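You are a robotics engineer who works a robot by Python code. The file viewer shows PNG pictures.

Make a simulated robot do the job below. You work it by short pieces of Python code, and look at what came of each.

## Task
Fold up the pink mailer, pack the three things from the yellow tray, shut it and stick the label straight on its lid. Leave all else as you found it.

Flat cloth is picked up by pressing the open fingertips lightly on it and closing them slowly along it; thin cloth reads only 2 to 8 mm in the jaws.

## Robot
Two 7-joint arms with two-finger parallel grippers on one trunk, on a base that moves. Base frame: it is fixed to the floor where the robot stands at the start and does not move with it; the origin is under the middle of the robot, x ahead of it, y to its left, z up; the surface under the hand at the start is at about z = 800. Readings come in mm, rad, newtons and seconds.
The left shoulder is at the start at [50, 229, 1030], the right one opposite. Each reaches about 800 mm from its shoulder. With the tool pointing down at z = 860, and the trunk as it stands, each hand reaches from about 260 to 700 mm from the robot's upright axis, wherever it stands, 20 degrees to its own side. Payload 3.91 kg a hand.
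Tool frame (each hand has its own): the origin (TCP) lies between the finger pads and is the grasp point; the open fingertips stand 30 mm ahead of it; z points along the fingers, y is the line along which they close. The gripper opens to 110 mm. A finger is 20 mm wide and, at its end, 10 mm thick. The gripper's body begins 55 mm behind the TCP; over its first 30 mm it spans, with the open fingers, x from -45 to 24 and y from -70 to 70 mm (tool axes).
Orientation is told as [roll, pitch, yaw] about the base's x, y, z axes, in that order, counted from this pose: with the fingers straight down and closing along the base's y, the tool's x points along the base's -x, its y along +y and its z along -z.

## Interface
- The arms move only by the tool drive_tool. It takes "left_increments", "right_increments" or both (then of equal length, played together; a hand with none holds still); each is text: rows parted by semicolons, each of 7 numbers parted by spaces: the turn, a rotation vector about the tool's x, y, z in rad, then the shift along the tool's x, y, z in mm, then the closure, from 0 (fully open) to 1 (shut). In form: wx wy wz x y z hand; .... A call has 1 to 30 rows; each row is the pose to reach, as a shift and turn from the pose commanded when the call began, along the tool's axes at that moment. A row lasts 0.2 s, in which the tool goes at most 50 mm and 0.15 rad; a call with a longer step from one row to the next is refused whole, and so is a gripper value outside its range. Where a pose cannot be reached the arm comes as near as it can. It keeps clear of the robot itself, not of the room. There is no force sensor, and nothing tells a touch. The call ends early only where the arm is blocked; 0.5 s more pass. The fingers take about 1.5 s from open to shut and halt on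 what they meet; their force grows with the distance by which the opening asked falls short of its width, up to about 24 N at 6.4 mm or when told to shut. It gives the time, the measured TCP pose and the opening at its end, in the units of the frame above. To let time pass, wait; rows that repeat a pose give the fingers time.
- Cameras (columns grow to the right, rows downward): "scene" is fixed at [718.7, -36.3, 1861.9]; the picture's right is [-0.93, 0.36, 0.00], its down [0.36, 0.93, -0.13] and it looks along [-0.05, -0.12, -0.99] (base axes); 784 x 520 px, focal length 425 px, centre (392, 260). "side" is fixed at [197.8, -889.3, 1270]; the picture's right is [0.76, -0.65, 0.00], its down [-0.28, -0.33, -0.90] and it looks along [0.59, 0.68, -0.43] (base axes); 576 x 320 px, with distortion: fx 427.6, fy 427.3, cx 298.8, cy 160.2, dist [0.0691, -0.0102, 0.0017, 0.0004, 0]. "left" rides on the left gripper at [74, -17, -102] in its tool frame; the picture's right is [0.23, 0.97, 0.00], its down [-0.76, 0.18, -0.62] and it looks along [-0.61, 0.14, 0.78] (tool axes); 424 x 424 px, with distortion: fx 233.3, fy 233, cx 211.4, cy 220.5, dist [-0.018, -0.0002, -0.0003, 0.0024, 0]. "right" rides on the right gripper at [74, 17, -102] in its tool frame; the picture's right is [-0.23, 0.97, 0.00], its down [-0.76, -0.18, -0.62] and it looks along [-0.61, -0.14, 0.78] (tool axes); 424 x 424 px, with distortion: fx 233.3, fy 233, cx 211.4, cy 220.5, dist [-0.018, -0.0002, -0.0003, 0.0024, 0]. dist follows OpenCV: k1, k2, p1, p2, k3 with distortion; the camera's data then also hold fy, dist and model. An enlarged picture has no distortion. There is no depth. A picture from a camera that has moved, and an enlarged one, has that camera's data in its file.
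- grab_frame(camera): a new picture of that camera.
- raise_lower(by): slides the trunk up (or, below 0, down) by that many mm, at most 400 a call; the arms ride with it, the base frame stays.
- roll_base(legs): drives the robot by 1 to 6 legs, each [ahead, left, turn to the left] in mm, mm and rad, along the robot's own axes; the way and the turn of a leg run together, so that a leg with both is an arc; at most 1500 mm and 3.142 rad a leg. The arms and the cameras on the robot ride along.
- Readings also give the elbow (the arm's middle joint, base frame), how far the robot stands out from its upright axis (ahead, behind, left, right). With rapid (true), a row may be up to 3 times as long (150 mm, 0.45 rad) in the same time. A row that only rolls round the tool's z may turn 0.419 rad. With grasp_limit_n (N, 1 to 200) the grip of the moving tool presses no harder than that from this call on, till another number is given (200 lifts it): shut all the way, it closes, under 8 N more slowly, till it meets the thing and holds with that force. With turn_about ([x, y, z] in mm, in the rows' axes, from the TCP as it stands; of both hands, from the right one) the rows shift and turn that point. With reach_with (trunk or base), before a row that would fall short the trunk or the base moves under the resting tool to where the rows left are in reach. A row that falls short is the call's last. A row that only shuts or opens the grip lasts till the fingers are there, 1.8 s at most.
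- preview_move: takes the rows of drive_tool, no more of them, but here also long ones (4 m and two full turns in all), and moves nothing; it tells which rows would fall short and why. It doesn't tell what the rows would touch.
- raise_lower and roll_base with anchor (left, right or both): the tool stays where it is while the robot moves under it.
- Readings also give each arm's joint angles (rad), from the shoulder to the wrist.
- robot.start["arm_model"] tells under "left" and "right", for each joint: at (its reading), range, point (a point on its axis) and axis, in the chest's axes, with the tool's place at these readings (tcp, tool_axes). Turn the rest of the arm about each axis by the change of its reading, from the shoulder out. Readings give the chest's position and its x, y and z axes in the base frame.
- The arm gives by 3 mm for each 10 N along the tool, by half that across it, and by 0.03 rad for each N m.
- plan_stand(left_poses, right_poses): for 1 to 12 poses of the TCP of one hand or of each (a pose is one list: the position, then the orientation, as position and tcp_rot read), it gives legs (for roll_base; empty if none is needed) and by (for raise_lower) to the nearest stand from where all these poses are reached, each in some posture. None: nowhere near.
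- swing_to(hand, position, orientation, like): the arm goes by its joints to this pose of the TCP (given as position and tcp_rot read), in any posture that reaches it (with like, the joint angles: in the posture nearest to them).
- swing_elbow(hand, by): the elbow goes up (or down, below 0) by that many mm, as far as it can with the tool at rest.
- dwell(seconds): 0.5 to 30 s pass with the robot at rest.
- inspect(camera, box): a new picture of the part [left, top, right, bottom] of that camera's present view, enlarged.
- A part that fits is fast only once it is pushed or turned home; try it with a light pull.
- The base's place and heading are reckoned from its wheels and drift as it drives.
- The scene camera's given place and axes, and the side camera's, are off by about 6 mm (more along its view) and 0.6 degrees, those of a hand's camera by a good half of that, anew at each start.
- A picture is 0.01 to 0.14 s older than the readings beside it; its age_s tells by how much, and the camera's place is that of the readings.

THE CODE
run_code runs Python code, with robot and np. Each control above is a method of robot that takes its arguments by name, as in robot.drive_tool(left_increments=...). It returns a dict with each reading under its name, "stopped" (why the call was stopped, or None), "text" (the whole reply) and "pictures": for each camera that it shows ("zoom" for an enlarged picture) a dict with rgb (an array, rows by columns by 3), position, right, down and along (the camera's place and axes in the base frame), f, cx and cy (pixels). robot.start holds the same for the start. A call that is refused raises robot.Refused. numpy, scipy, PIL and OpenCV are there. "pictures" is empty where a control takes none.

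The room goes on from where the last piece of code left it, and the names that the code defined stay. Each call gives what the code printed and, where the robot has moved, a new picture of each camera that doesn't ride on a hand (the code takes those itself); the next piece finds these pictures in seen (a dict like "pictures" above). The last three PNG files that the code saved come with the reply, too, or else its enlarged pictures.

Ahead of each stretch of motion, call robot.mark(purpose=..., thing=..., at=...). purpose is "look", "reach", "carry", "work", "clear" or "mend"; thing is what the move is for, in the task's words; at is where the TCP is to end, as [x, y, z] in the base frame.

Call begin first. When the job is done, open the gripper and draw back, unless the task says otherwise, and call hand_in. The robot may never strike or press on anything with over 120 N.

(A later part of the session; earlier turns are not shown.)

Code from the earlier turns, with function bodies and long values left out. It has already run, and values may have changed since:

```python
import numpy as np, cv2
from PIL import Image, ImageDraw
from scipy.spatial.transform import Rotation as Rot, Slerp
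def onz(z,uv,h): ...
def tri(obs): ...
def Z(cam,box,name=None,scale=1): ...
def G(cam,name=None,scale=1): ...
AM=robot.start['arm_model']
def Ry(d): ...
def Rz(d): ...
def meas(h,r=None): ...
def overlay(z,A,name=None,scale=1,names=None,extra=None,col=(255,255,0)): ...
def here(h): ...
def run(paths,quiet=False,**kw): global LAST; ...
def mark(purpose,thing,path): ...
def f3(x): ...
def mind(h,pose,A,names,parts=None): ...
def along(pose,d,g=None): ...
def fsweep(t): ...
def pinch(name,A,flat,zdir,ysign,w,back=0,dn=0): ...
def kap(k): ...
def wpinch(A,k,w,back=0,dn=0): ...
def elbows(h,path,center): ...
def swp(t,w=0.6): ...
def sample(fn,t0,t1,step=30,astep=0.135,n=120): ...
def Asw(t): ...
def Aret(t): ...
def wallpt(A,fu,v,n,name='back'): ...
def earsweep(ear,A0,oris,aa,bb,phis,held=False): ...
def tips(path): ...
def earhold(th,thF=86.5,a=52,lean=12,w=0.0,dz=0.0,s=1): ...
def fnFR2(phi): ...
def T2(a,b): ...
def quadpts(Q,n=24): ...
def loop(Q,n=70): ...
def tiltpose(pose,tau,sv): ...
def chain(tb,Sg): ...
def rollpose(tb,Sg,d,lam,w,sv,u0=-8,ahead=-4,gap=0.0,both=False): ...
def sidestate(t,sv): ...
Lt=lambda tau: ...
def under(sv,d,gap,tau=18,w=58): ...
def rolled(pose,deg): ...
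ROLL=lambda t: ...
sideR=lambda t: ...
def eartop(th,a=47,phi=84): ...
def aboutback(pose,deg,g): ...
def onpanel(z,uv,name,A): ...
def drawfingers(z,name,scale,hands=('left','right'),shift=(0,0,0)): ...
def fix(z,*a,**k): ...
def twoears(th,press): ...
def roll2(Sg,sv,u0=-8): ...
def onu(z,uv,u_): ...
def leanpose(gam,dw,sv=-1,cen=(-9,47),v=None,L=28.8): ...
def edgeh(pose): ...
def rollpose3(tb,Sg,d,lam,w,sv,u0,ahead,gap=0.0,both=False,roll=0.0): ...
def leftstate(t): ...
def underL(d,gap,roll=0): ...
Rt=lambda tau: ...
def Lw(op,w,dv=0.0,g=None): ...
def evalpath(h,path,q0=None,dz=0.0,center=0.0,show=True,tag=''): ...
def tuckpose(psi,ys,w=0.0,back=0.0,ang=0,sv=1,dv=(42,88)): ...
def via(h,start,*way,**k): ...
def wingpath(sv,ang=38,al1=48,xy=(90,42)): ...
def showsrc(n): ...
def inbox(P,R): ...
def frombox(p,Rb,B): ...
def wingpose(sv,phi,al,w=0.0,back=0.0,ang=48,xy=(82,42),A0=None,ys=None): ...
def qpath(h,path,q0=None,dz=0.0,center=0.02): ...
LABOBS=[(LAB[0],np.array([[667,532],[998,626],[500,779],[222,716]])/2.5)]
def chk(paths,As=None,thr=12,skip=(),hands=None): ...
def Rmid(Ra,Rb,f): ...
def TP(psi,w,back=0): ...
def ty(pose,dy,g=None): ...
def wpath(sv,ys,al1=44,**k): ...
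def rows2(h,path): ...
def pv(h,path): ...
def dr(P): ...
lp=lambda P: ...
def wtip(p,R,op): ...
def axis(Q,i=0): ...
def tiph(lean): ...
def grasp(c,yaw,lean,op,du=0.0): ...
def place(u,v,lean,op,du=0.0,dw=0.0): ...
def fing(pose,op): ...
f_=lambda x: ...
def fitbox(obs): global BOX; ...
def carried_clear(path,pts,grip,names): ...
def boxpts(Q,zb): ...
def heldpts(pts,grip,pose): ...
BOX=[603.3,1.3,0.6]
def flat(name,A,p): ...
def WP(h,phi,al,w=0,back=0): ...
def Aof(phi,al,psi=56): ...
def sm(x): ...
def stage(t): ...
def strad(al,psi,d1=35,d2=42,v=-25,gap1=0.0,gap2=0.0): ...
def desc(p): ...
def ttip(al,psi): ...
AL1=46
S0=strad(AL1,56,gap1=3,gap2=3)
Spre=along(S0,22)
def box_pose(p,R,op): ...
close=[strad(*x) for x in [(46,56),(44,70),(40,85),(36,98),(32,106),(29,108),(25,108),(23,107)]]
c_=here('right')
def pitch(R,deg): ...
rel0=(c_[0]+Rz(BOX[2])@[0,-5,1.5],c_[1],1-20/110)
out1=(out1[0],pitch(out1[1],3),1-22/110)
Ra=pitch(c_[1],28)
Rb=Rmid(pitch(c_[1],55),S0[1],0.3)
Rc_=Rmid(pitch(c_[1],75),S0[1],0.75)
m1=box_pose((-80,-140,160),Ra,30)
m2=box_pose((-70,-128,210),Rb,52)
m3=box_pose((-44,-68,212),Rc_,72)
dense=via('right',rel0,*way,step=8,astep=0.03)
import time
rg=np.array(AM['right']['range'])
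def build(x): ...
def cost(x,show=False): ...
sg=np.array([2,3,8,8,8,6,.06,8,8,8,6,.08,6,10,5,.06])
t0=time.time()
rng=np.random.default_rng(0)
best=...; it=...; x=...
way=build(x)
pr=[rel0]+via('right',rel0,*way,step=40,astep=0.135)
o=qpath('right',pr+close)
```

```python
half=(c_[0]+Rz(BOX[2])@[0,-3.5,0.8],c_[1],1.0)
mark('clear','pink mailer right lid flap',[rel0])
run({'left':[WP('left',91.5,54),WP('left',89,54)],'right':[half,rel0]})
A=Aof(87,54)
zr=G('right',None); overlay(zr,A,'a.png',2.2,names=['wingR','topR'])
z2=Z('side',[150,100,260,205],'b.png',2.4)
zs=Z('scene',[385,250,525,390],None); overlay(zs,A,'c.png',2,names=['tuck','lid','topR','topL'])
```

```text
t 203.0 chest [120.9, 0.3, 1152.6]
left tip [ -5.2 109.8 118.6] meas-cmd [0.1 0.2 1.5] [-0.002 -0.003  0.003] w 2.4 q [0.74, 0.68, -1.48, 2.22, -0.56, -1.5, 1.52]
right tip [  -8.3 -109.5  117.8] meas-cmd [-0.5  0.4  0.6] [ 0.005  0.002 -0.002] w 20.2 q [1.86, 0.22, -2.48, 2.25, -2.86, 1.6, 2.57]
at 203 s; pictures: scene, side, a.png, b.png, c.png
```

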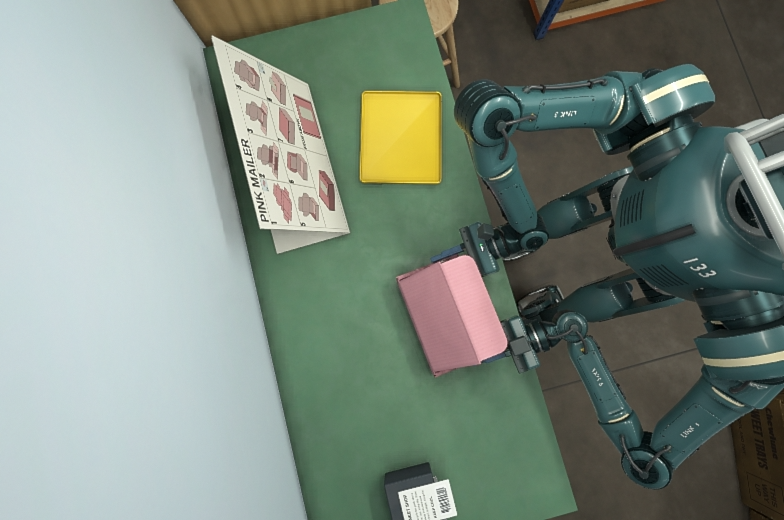

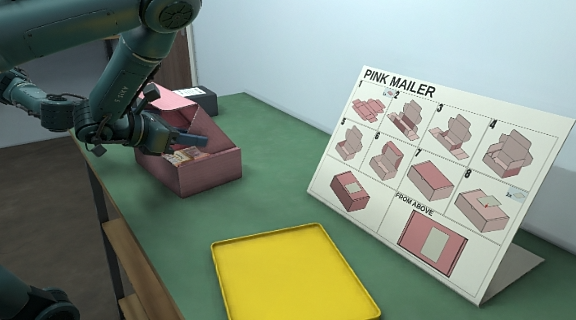

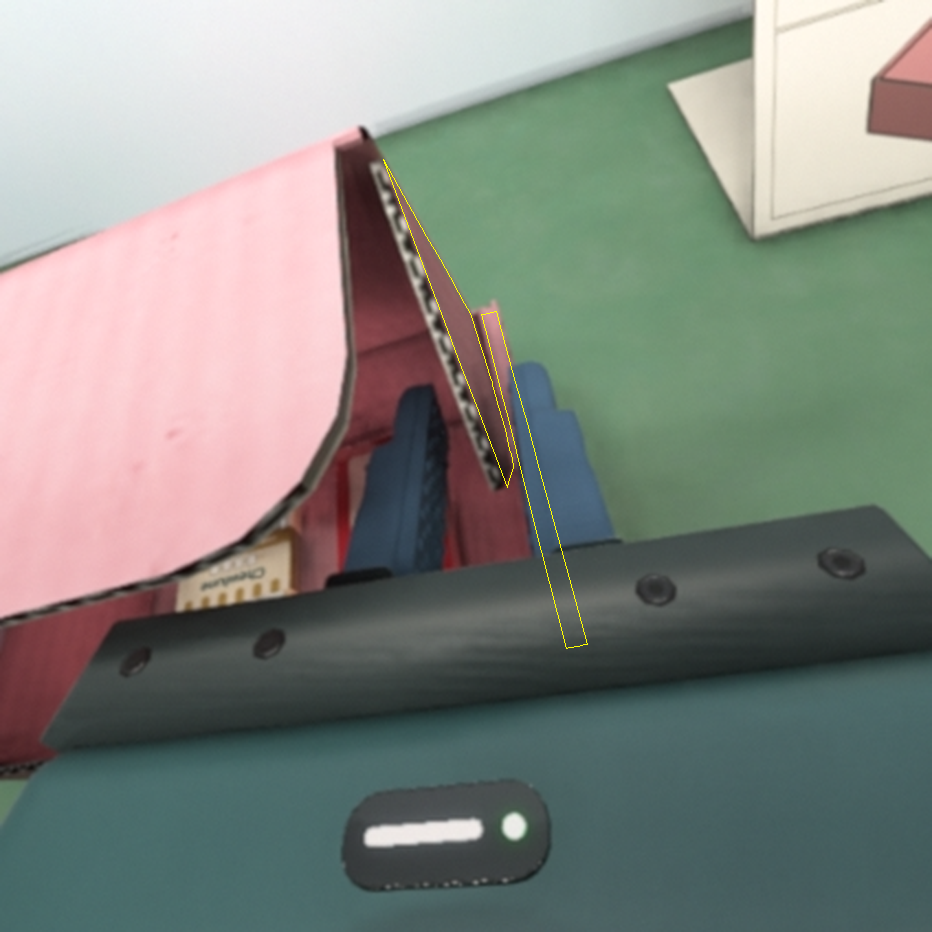

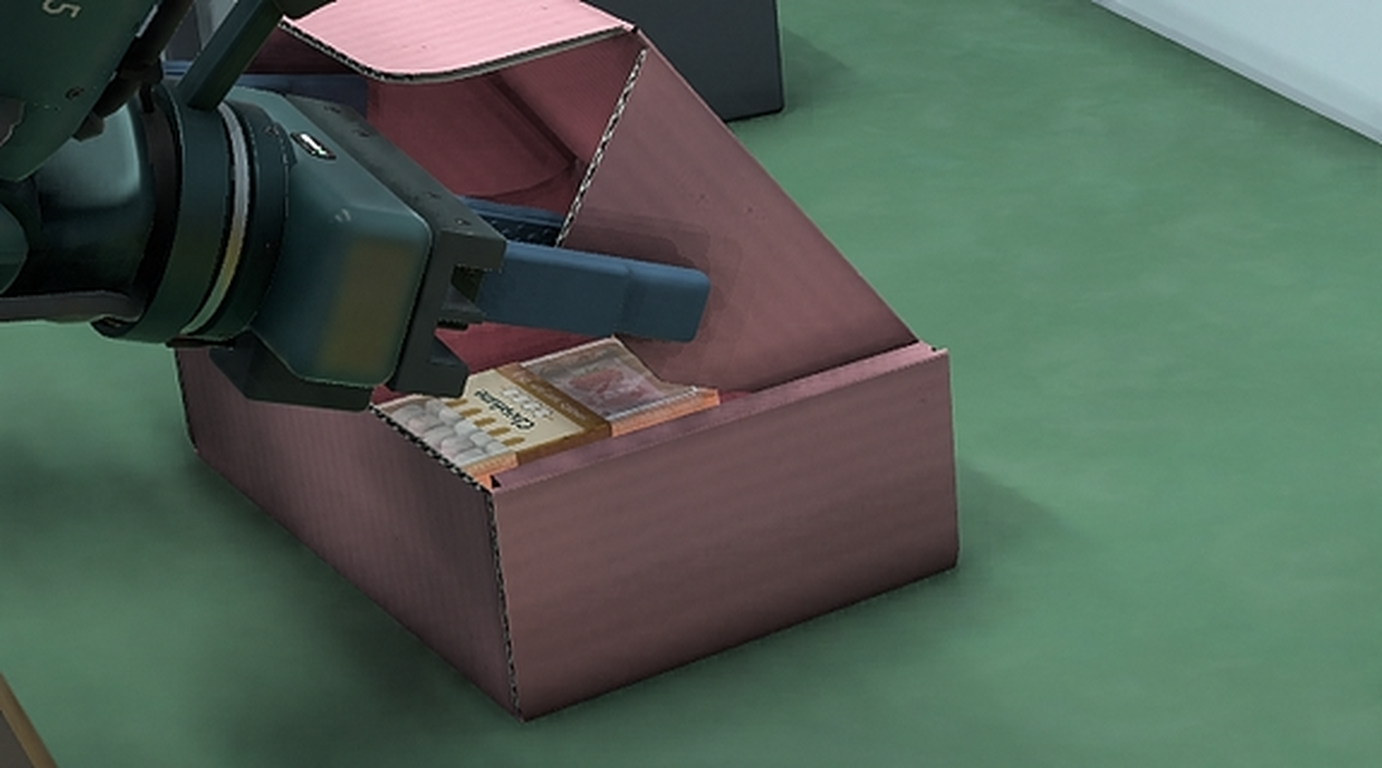

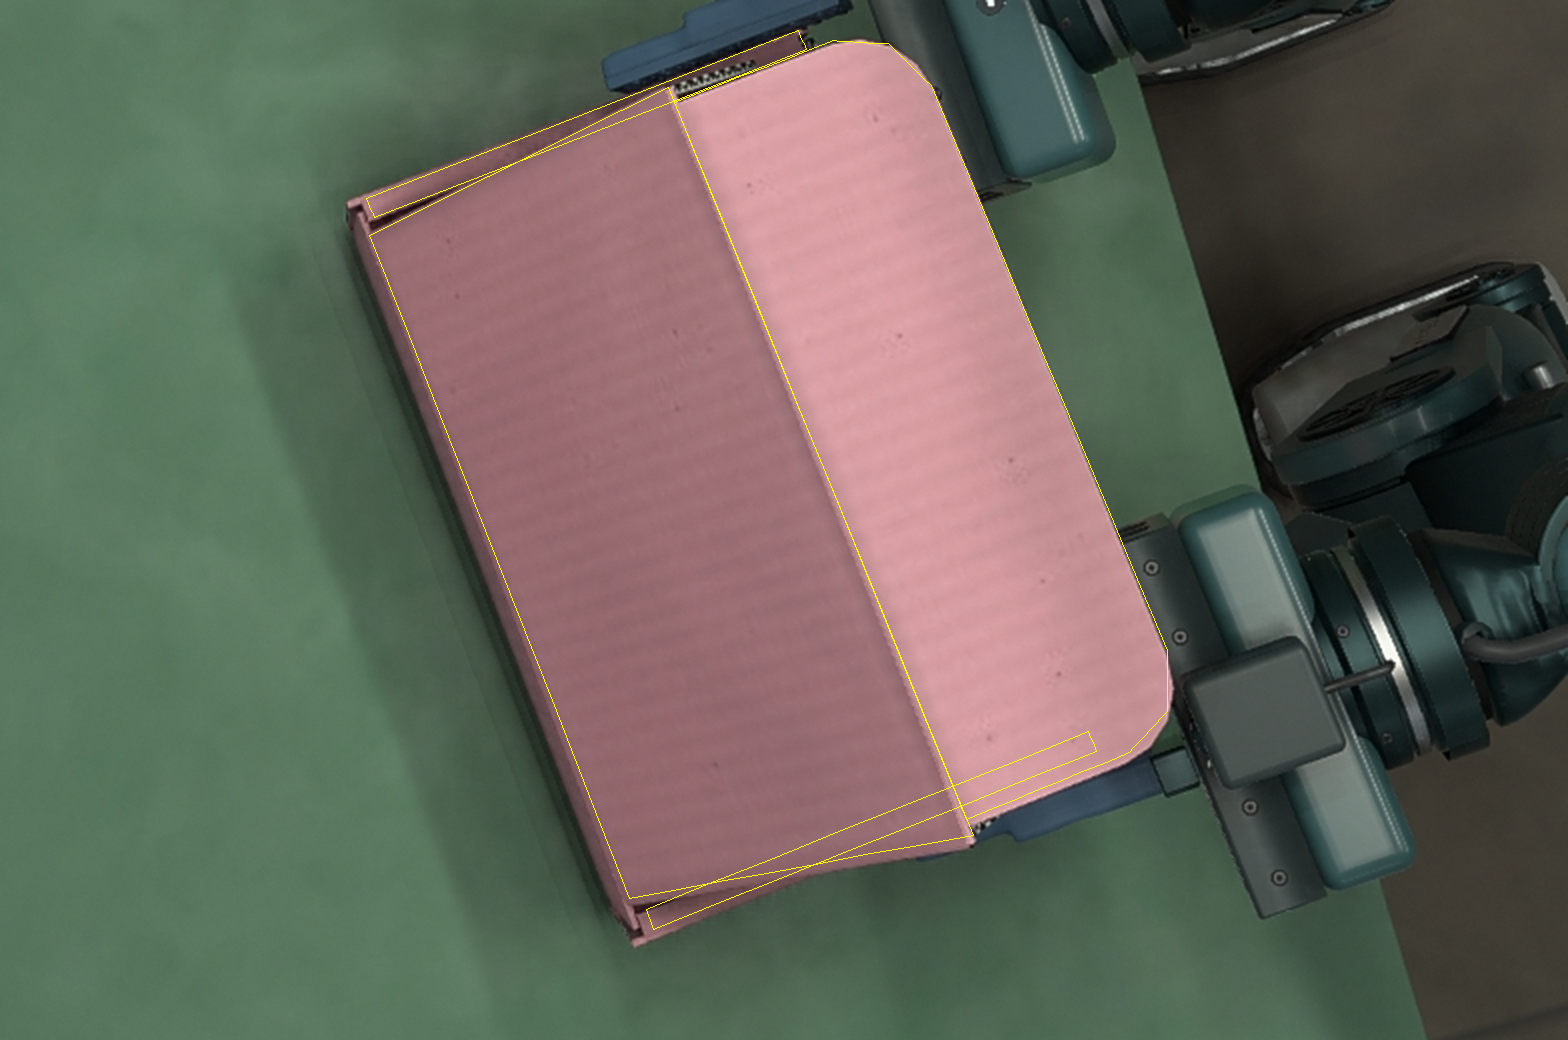

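```python
pr2=pr[1:]
pl=[here('left')]*5+[WP('left',89,a) for a in (53,51.3,49.3,47.5,46.3,46)]
mark('reach','pink mailer tuck flap',pr2)
run({'left':pl,'right':pr2})
A=Aof(88,46)
zr=G('right',None); overlay(zr,A,'a.png',2.2,names=['tuck','lid','front'])
zd=Z('side',[110,55,270,205],None); overlay(zd,A,'b.png',2.4,names=['tuck','lid','wingR','topR','outR'])
zs=Z('scene',[385,250,525,390],None); overlay(zs,A,'c.png',2,names=['tuck','lid','topR','topL'])
```

```text
t 207.7 chest [120.8, -1.1, 1153.9]
left tip [-11.1 109.1 106. ] meas-cmd [-0.9 -0.4  0.6] [ 0.001 -0.004  0.002] w 2.4 q [0.69, 0.67, -1.54, 2.13, -0.8, -1.48, 1.62]
right tip [-26.2 -24.7 191.4] meas-cmd [1.8 0.4 0.4] [-0.001 -0.     0.003] w 72.3 q [1.85, 0.2, -1.84, 1.3, -1.02, 1.59, -0.55]
at 208 s; pictures: scene, side, a.png, b.png, c.png
```

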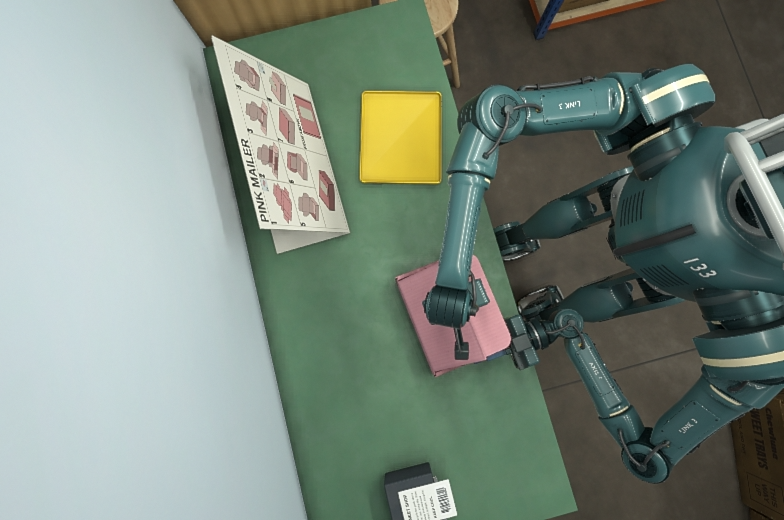

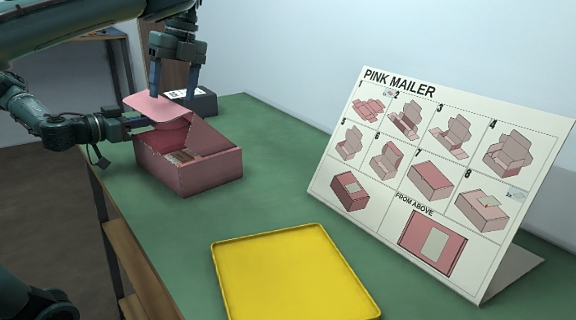

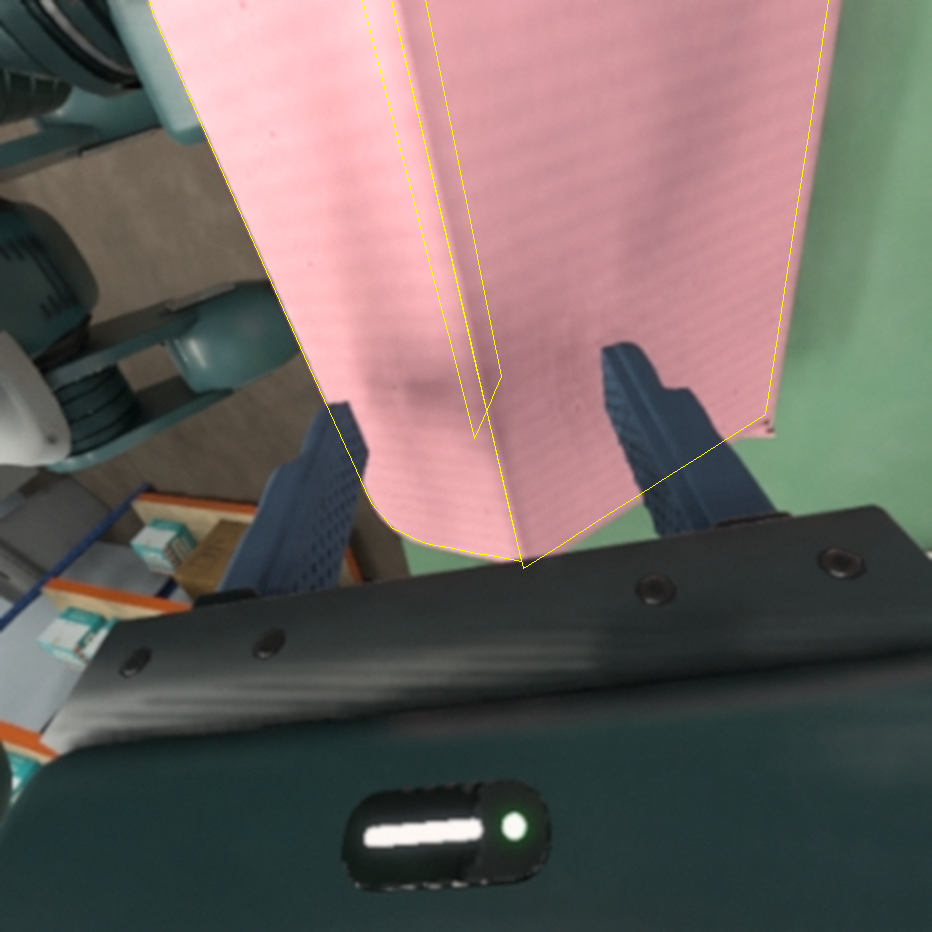

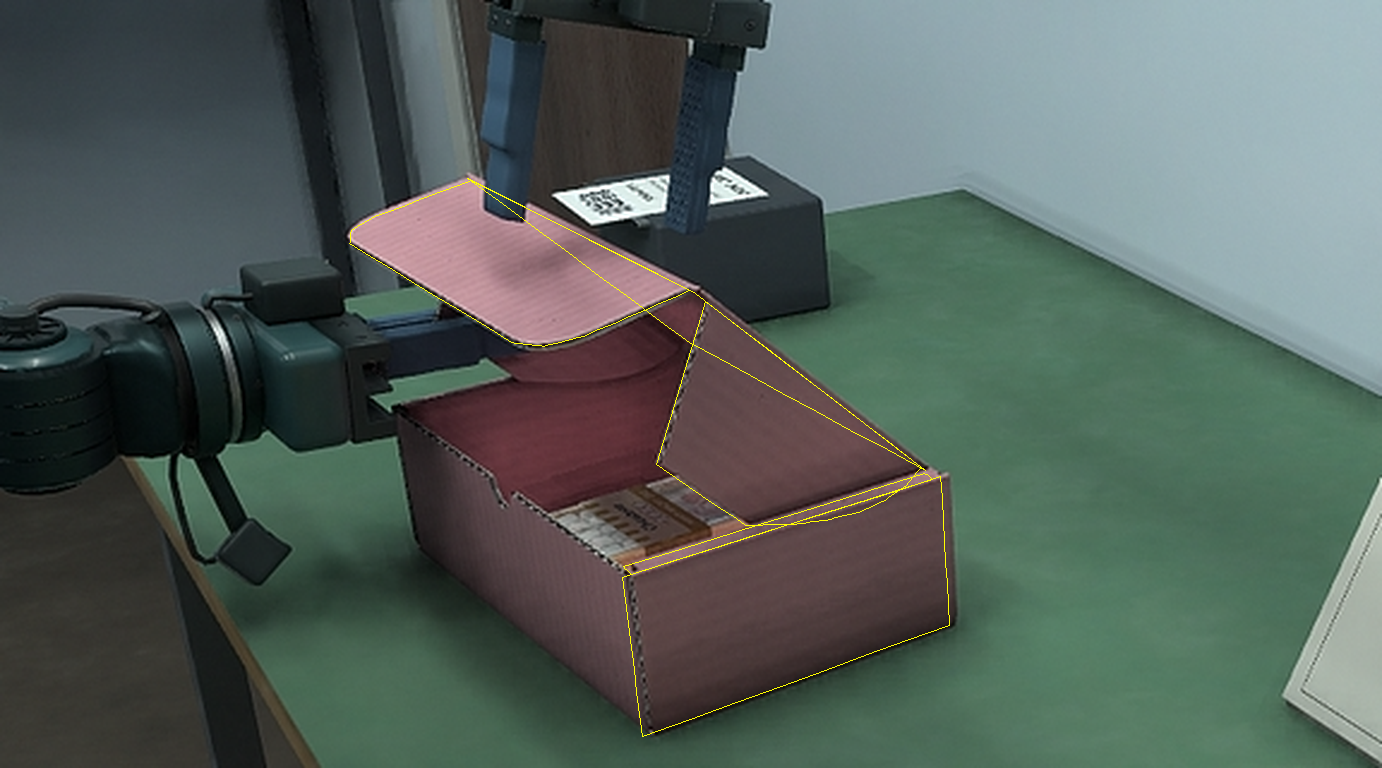

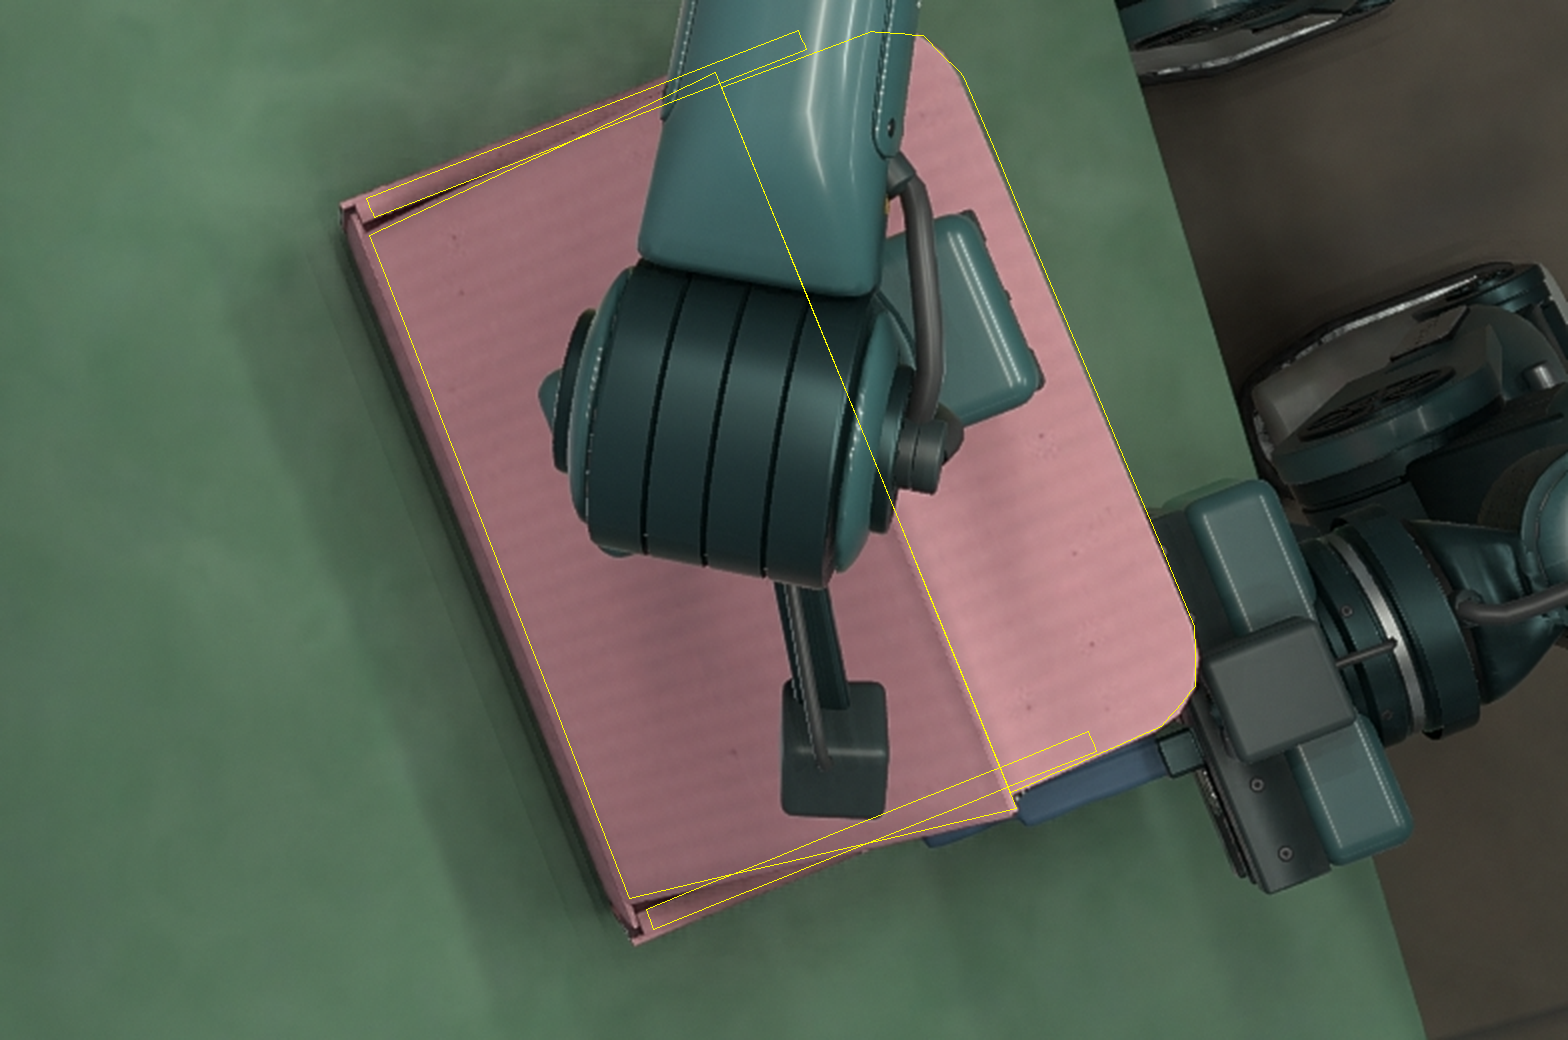

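```python
zs2=Z('scene',[385,470,470,520],None); zd2=Z('side',[168,80,225,120],None)
Image.fromarray(zs2['rgb']).resize((zs2['rgb'].shape[1]*2,zs2['rgb'].shape[0]*2),Image.LANCZOS).save('a.png')
Image.fromarray(zd2['rgb']).resize((zd2['rgb'].shape[1]*5//2,zd2['rgb'].shape[0]*5//2),Image.LANCZOS).save('b.png')
BOX=fitbox([(zs,np.array([342,204])/2,(77.2,-122.7,76)),(zs,np.array([634,946])/2,(77.2,122.7,76))])
overlay(zd,A,'c.png',2.4,names=['tuck','lid','wingR','topR','outR','front'])
```

```text
[607.1   1.7   0.7] [-0.6 -1.4  0.5  1.3]
at 208 s; pictures: a.png, b.png, c.png
```

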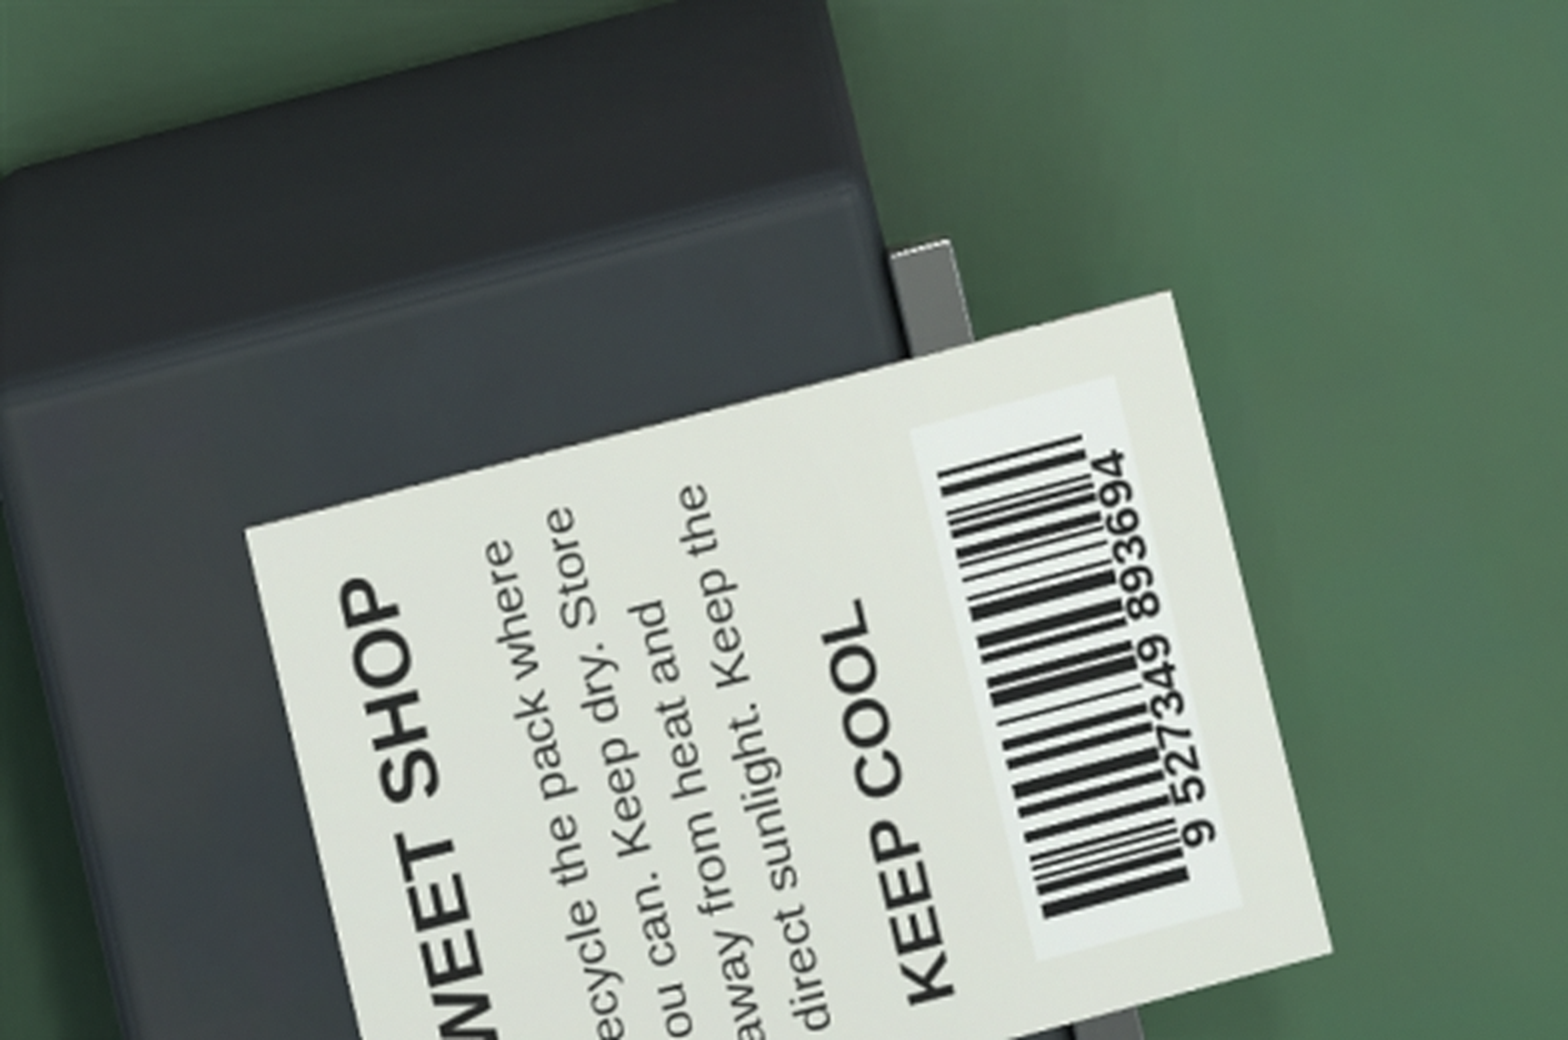

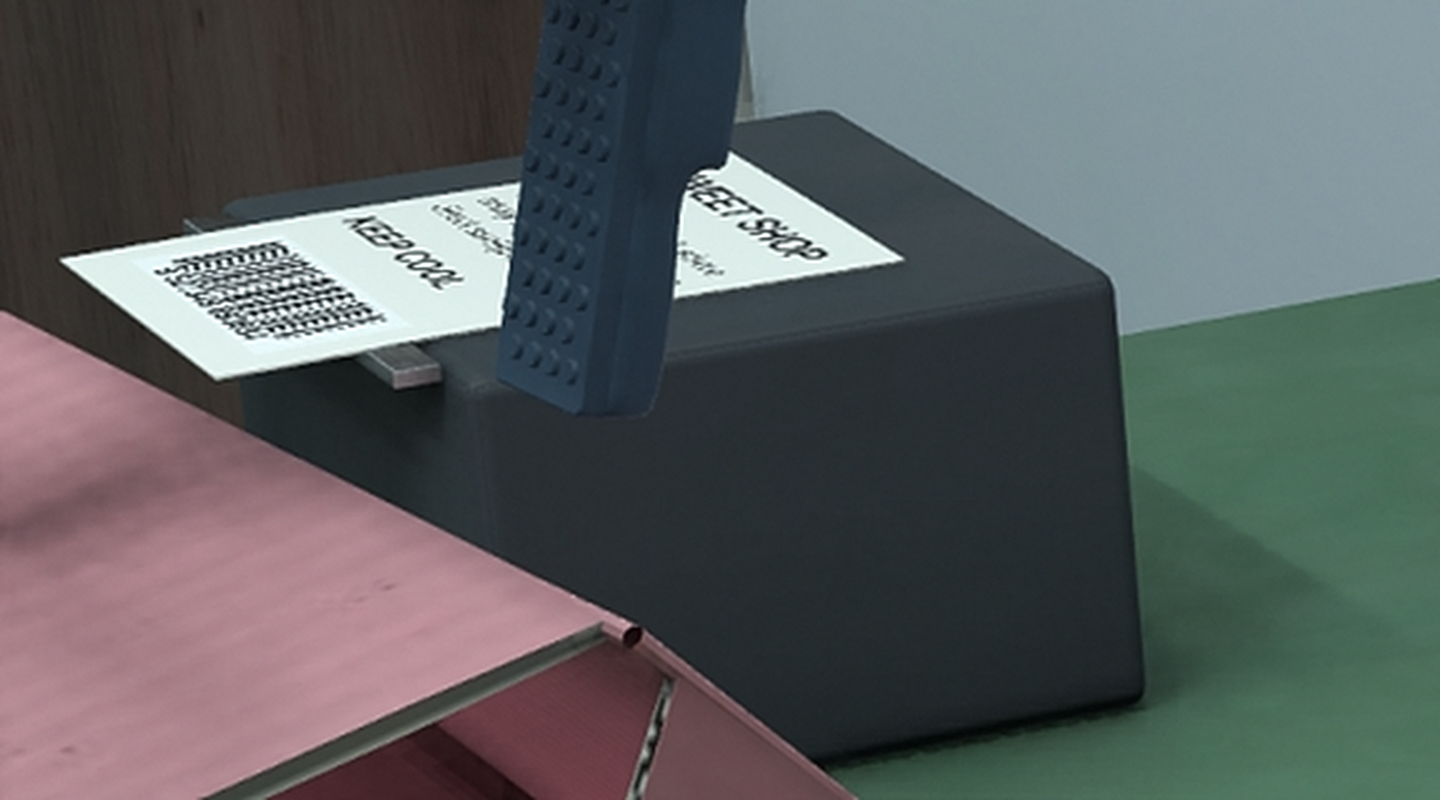

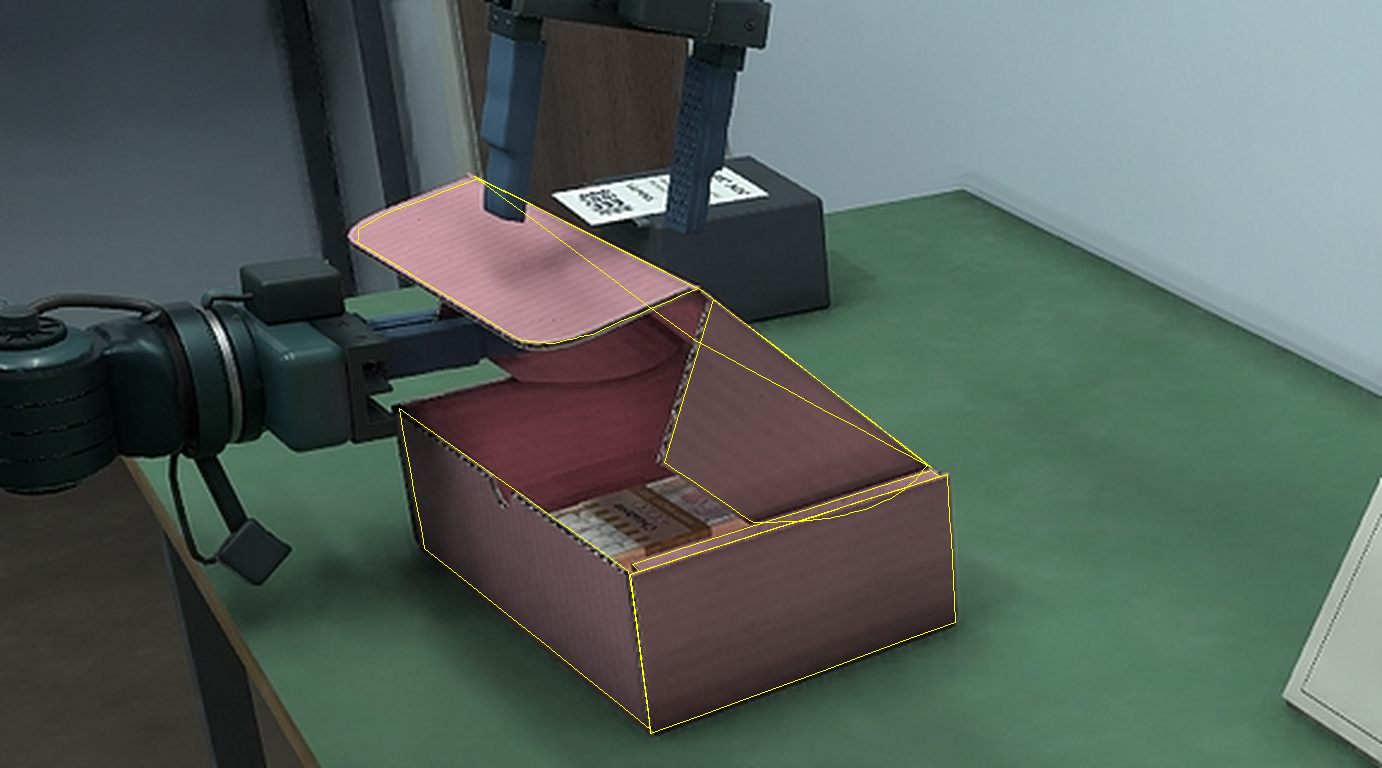

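```python
BOX=[605.3,1.3,0.8]
zL0,uL=LABOBS[0]
LC=[]
for obs in [[(zs2,np.array([1171,290])/2),(zd2,np.array([217,380])/2.5),(zL0,uL[0])],[(zs2,np.array([1333,952])/2),(zd2,np.array([60,259])/2.5),(zL0,uL[1])],[(zs2,np.array([244,529])/2),(zd2,np.array([905,260])/2.5),(zL0,uL[3])]]:
    P,e=tri(obs); LC.append(P); print(P.round(1),np.round(e,1),tri(obs[:2])[0].round(1))
LC=np.array(LC); print(np.linalg.norm(LC[1]-LC[0]),np.linalg.norm(LC[2]-LC[0]))
bar=onz(zs2,np.array([972,341])/2,LC[0,2]-0.5)[0]; print('bar',np.linalg.norm((bar-LC[0])[:2]))
lyaw=np.degrees(np.arctan2(*(LC[2]-LC[0])[[1,0]])); print(lyaw,np.degrees(np.arctan2(*(LC[1]-LC[0])[[1,0]]))-90)
LN=(LC[0]+LC[1])/2
def labpose(depth,op,ys,pitch_=0,dz=0.0,yaw=None):
    Rw=Rz(lyaw if yaw is None else yaw); z=Rw@np.array([np.cos(np.radians(pitch_)),0,-np.sin(np.radians(pitch_))]); x=Rw@np.array([0,float(ys),0]); y=np.cross(z,x)
    return wtip(LN+Rw@[depth,0,dz],np.c_[x,y,z],op)
l0=here('left'); l1=(l0[0],l0[1],1-20/110); l2=along(l1,46)
for ys in (1,-1):
    lp_=labpose(-30,24,ys)
    m=box_pose((-62,200,118),Rmid(l2[1],lp_[1],0.25),22)
    pth=via('left',l1,l2,m,lp_,step=40,astep=0.135)
    print(ys,len(pth)); evalpath('left',pth+[labpose(16,24,ys)],center=0.02); pv('left',pth)
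```

```text
[734.4 339.  873.8] [0.1 0.3 0.4] [734.4 339.  873.4]
[743.6 414.1 874.4] [0.2 0.4 0.4] [743.6 414.3 873.9]
[847.1 324.6 875.2] [0.3 0.6 0.5] [847.1 324.9 874.6]
75.71144225675891 113.62350770950877
bar 24.56816075208173
-7.275977998095832 -7.004869368559795
1 15
 left margin (0.17, 'j4', 4) err 0.0 jump 0.16 elbow z 945.0 end [299.0, 486.0, 1039.0] [0.82, 1.05, -1.43, 1.4, -1.37, -0.62, 1.15]
every row is in reach
-1 15
 left margin (0.0, 'j7', 8) err 0.0 jump 0.82 elbow z 902.0 end [237.0, 401.0, 905.0] [0.18, 0.6, -0.16, 1.4, -0.49, 0.11, 2.68]
every row is in reach
at 208 s; pictures: scene, side
```

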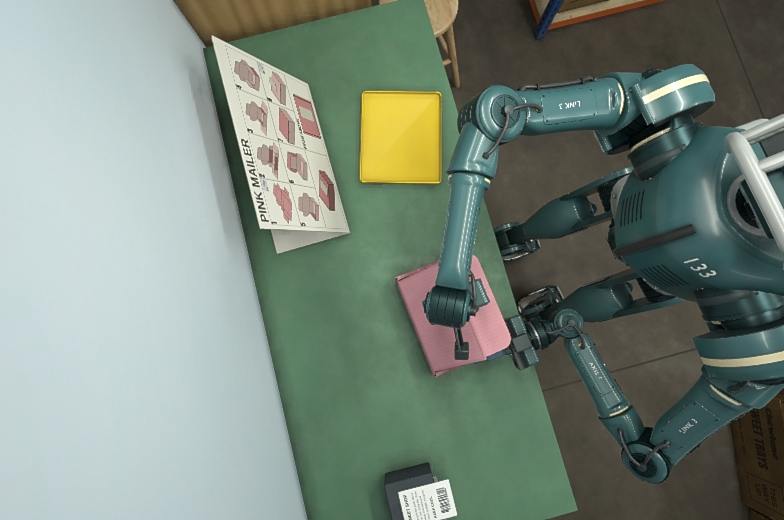

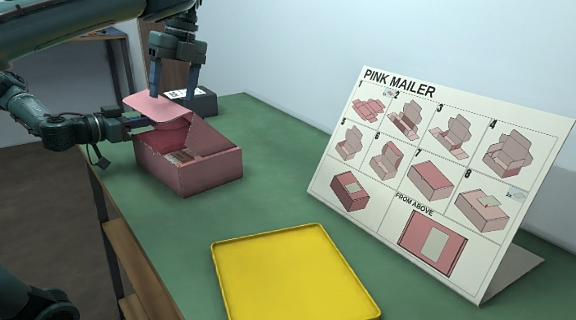

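```python
def SC(al,psi,du=-1.2):
    p=strad(al,psi); op=110*(1-p[2])-2.0*max(0,psi-56)/52
    return (p[0]+Rz(BOX[2])@[du,0,0],p[1],1-op/110)
S1=SC(44.7,59)
pr=[along(S1,12),along(S1,3),S1]
lw=box_pose((-58,205,116),Rmid(l2[1],labpose(-30,24,1)[1],0.22),22)
l2b=(l2[0]+Rz(BOX[2])@[0,2,0],l2[1],l2[2])
pl=[l0]*3+[l1]+via('left',l1,l2b,box_pose((-60,150,110),Rmid(l2[1],lw[1],0.35),22),lw,step=36,astep=0.13); tips(pl)
chk({'left':pl,'right':pr},[Aof(88,45,58)]*len(pl),thr=20)
for al,psi in [(40,85),(36,98),(30,108)]: print(round(mind('left',lw,Aof(88,al,psi),['tuck','lid','front','outL'])))
```

```text
[[-12, 110, 105], [-12, 110, 105], [-12, 110, 105], [-12, 110, 105], [-45, 111, 107], [-59, 118, 109], [-60, 155, 110], [-59, 184, 113], [-58, 205, 116]]
reach {'left': (np.float64(0.18), 'j4', 8), 'right': (np.float64(0.5), 'j6', 0)}
{'left fing wingL': (-0.6, 2), 'left fing outL': (18.3, 0), 'left fing topL': (17.7, 0), 'left fing inL': (17.7, 0), 'left body tuck': (10.6, 3), 'left cam table': (15.0, 0), 'right fing lid': (-0.8, 8), 'right fing tuck': (-1.1, 8)}
68
68
68
at 208 s; pictures: none, as the robot has not moved
```

```python
l2=along(l1,54); l2b=(l2[0]+Rz(BOX[2])@[0,2,0],l2[1],l2[2])
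lw=box_pose((-60,205,116),Rmid(l2[1],labpose(-30,24,1)[1],0.22),22)
pl=[l0]*3+[l1]+via('left',l1,along(l1,30),l2b,box_pose((-68,150,110),Rmid(l2[1],lw[1],0.35),22),lw,step=32,astep=0.13); tips(pl)
print([round(mind('left',p,Aof(88,45,58),['wingL'])) for p in via('left',l1,along(l1,30),l2b,box_pose((-68,150,110),Rmid(l2[1],lw[1],0.35),22),lw,step=8)])
mark('work','pink mailer lid',pr)
run({'left':pl,'right':pr})
A=Aof(88,44.7,59)
zd=Z('side',[110,55,270,205],None); overlay(zd,A,'a.png',2.4,names=['tuck','lid','wingR','topR','outR','front'])
zr=G('right',None); overlay(zr,A,'b.png',2.0,names=['tuck','lid'])
```

```text
[[-12, 110, 105], [-12, 110, 105], [-12, 110, 105], [-12, 110, 105], [-32, 110, 107], [-61, 111, 109], [-68, 128, 110], [-68, 160, 111], [-65, 185, 113], [-60, 205, 116]]
[8, 8, 8, 8, 8, 8, 11, 14, 13, 13, 13, 17, 23, 29, 35, 42, 48, 54, 60, 65, 70]
t 210.2 chest [120.8, -1.1, 1153.8]
left tip [-61.  206.7 117.4] meas-cmd [-0.9  1.7  1.5] [ 0.005  0.004 -0.001] w 22.4 q [0.68, 1.06, -1.68, 2.34, -0.96, -1.42, 1.48]
right tip [-37.8 -25.4 166.6] meas-cmd [-0.2 -0.5  3. ] [ 0.001 -0.003  0.001] w 68.3 q [1.83, 0.23, -1.86, 1.42, -1.09, 1.49, -0.49]
at 210 s; pictures: scene, side, a.png, b.png
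```

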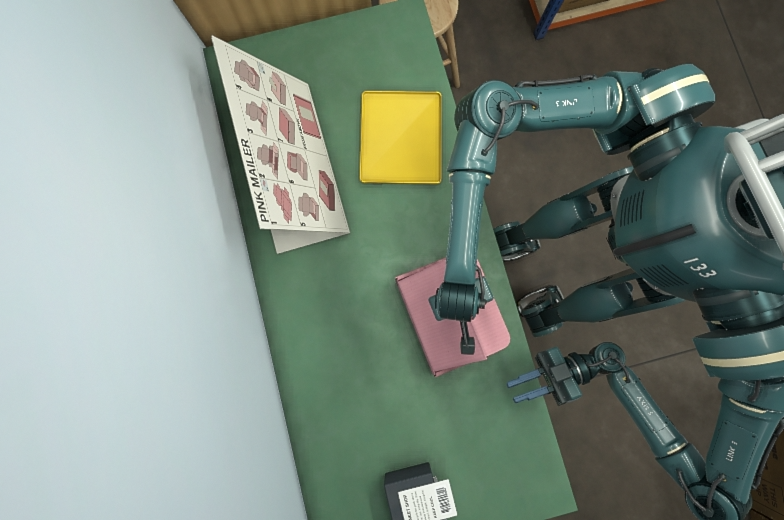

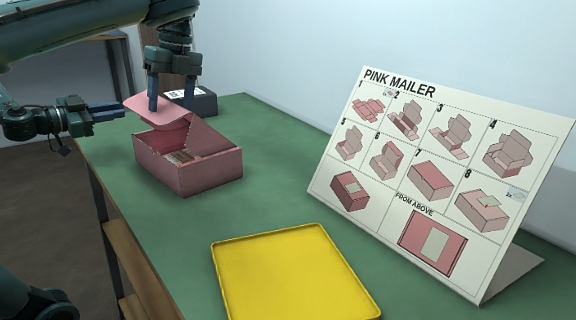

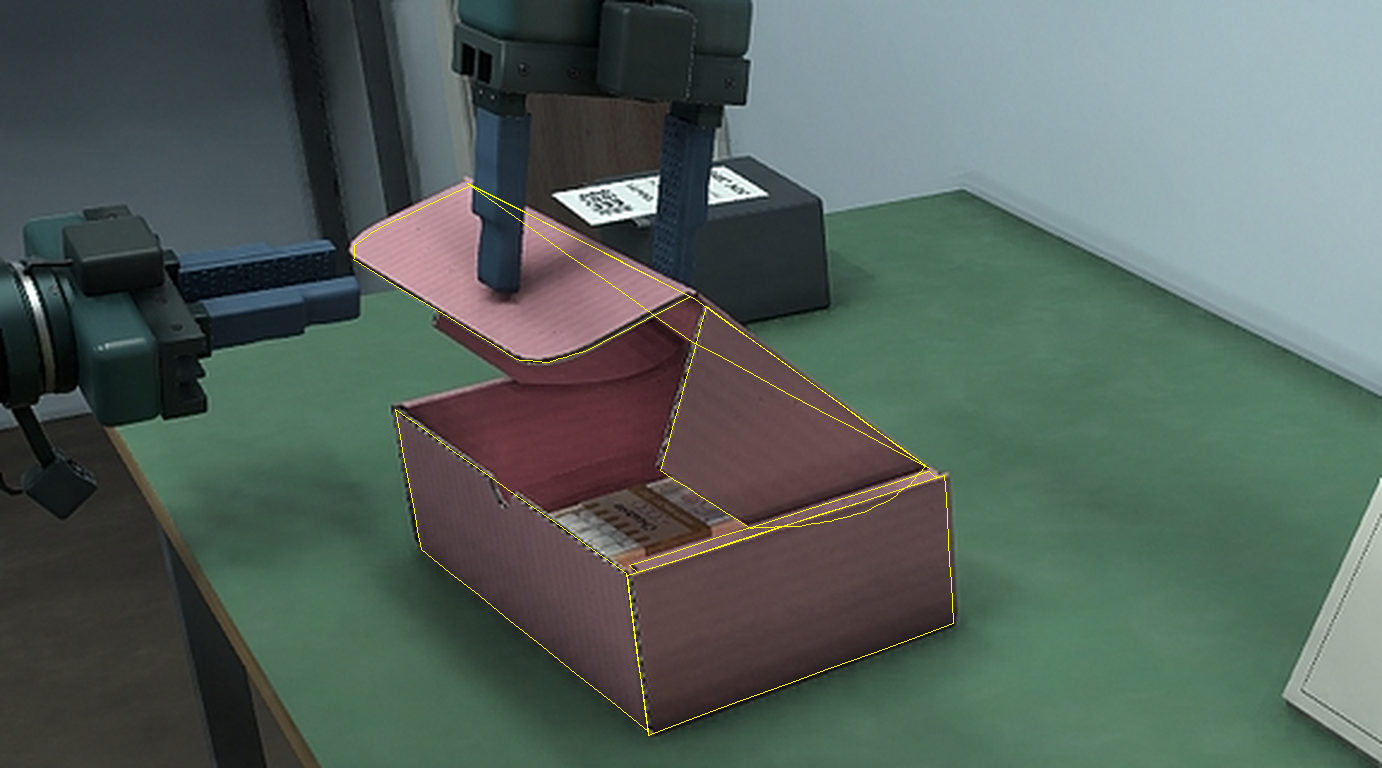

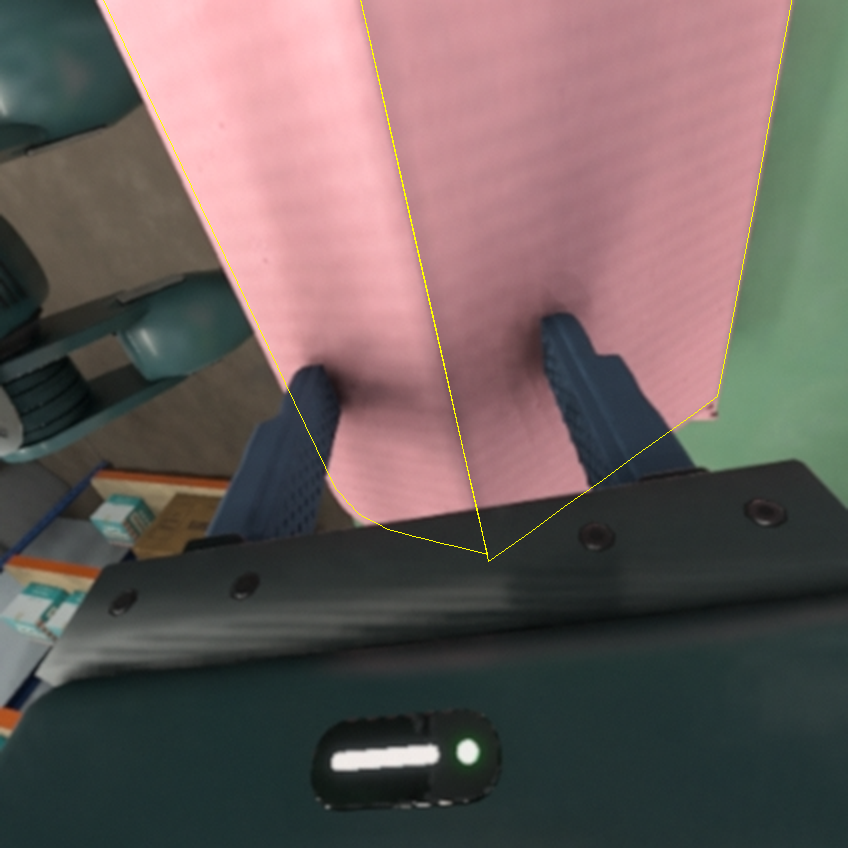

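```python
st=[(43.9,67),(42.6,75),(41,82.5),(39,89.5),(36.8,96.2)]
pr=[SC(*s_) for s_ in st]; print([round(110*(1-p[2]),1) for p in [here('right')]+pr],[round(Rot.from_matrix(a[1]@b[1].T).magnitude(),3) for a,b in zip(pr,[here('right')]+pr)])
mark('work','pink mailer tuck flap',pr)
run({'right':pr})
A=Aof(88,*st[-1])
zd=Z('side',[110,65,260,205],None); overlay(zd,A,'a.png',2.4,names=['tuck','lid','wingR','topR','outR','front'])
zl=G('left',None); overlay(zl,A,'b.png',2.2,names=['tuck','lid','wingL','front','outL'])
zr=G('right',None); overlay(zr,A,'c.png',2.0,names=['tuck','lid','front'])
```

```text
[np.float64(68.1), np.float64(65.2), np.float64(61.9), np.float64(58.6), np.float64(55.2), np.float64(51.8)] [0.092, 0.102, 0.103, 0.106, 0.107]
t 211.8 chest [120.9, -0.1, 1154.5]
left tip [-60.9 206.3 117.5] meas-cmd [-0.9  1.2  1.5] [0.004 0.003 0.004] w 22.4 q [0.68, 1.06, -1.67, 2.34, -0.95, -1.43, 1.48]
right tip [-40.9 -25.3 139.8] meas-cmd [-0.5 -0.4  3. ] [0.004 0.004 0.001] w 52.2 q [1.98, 0.29, -2.02, 1.9, -1.6, 1.13, 0.01]
at 212 s; pictures: scene, side, a.png, b.png, c.png
```

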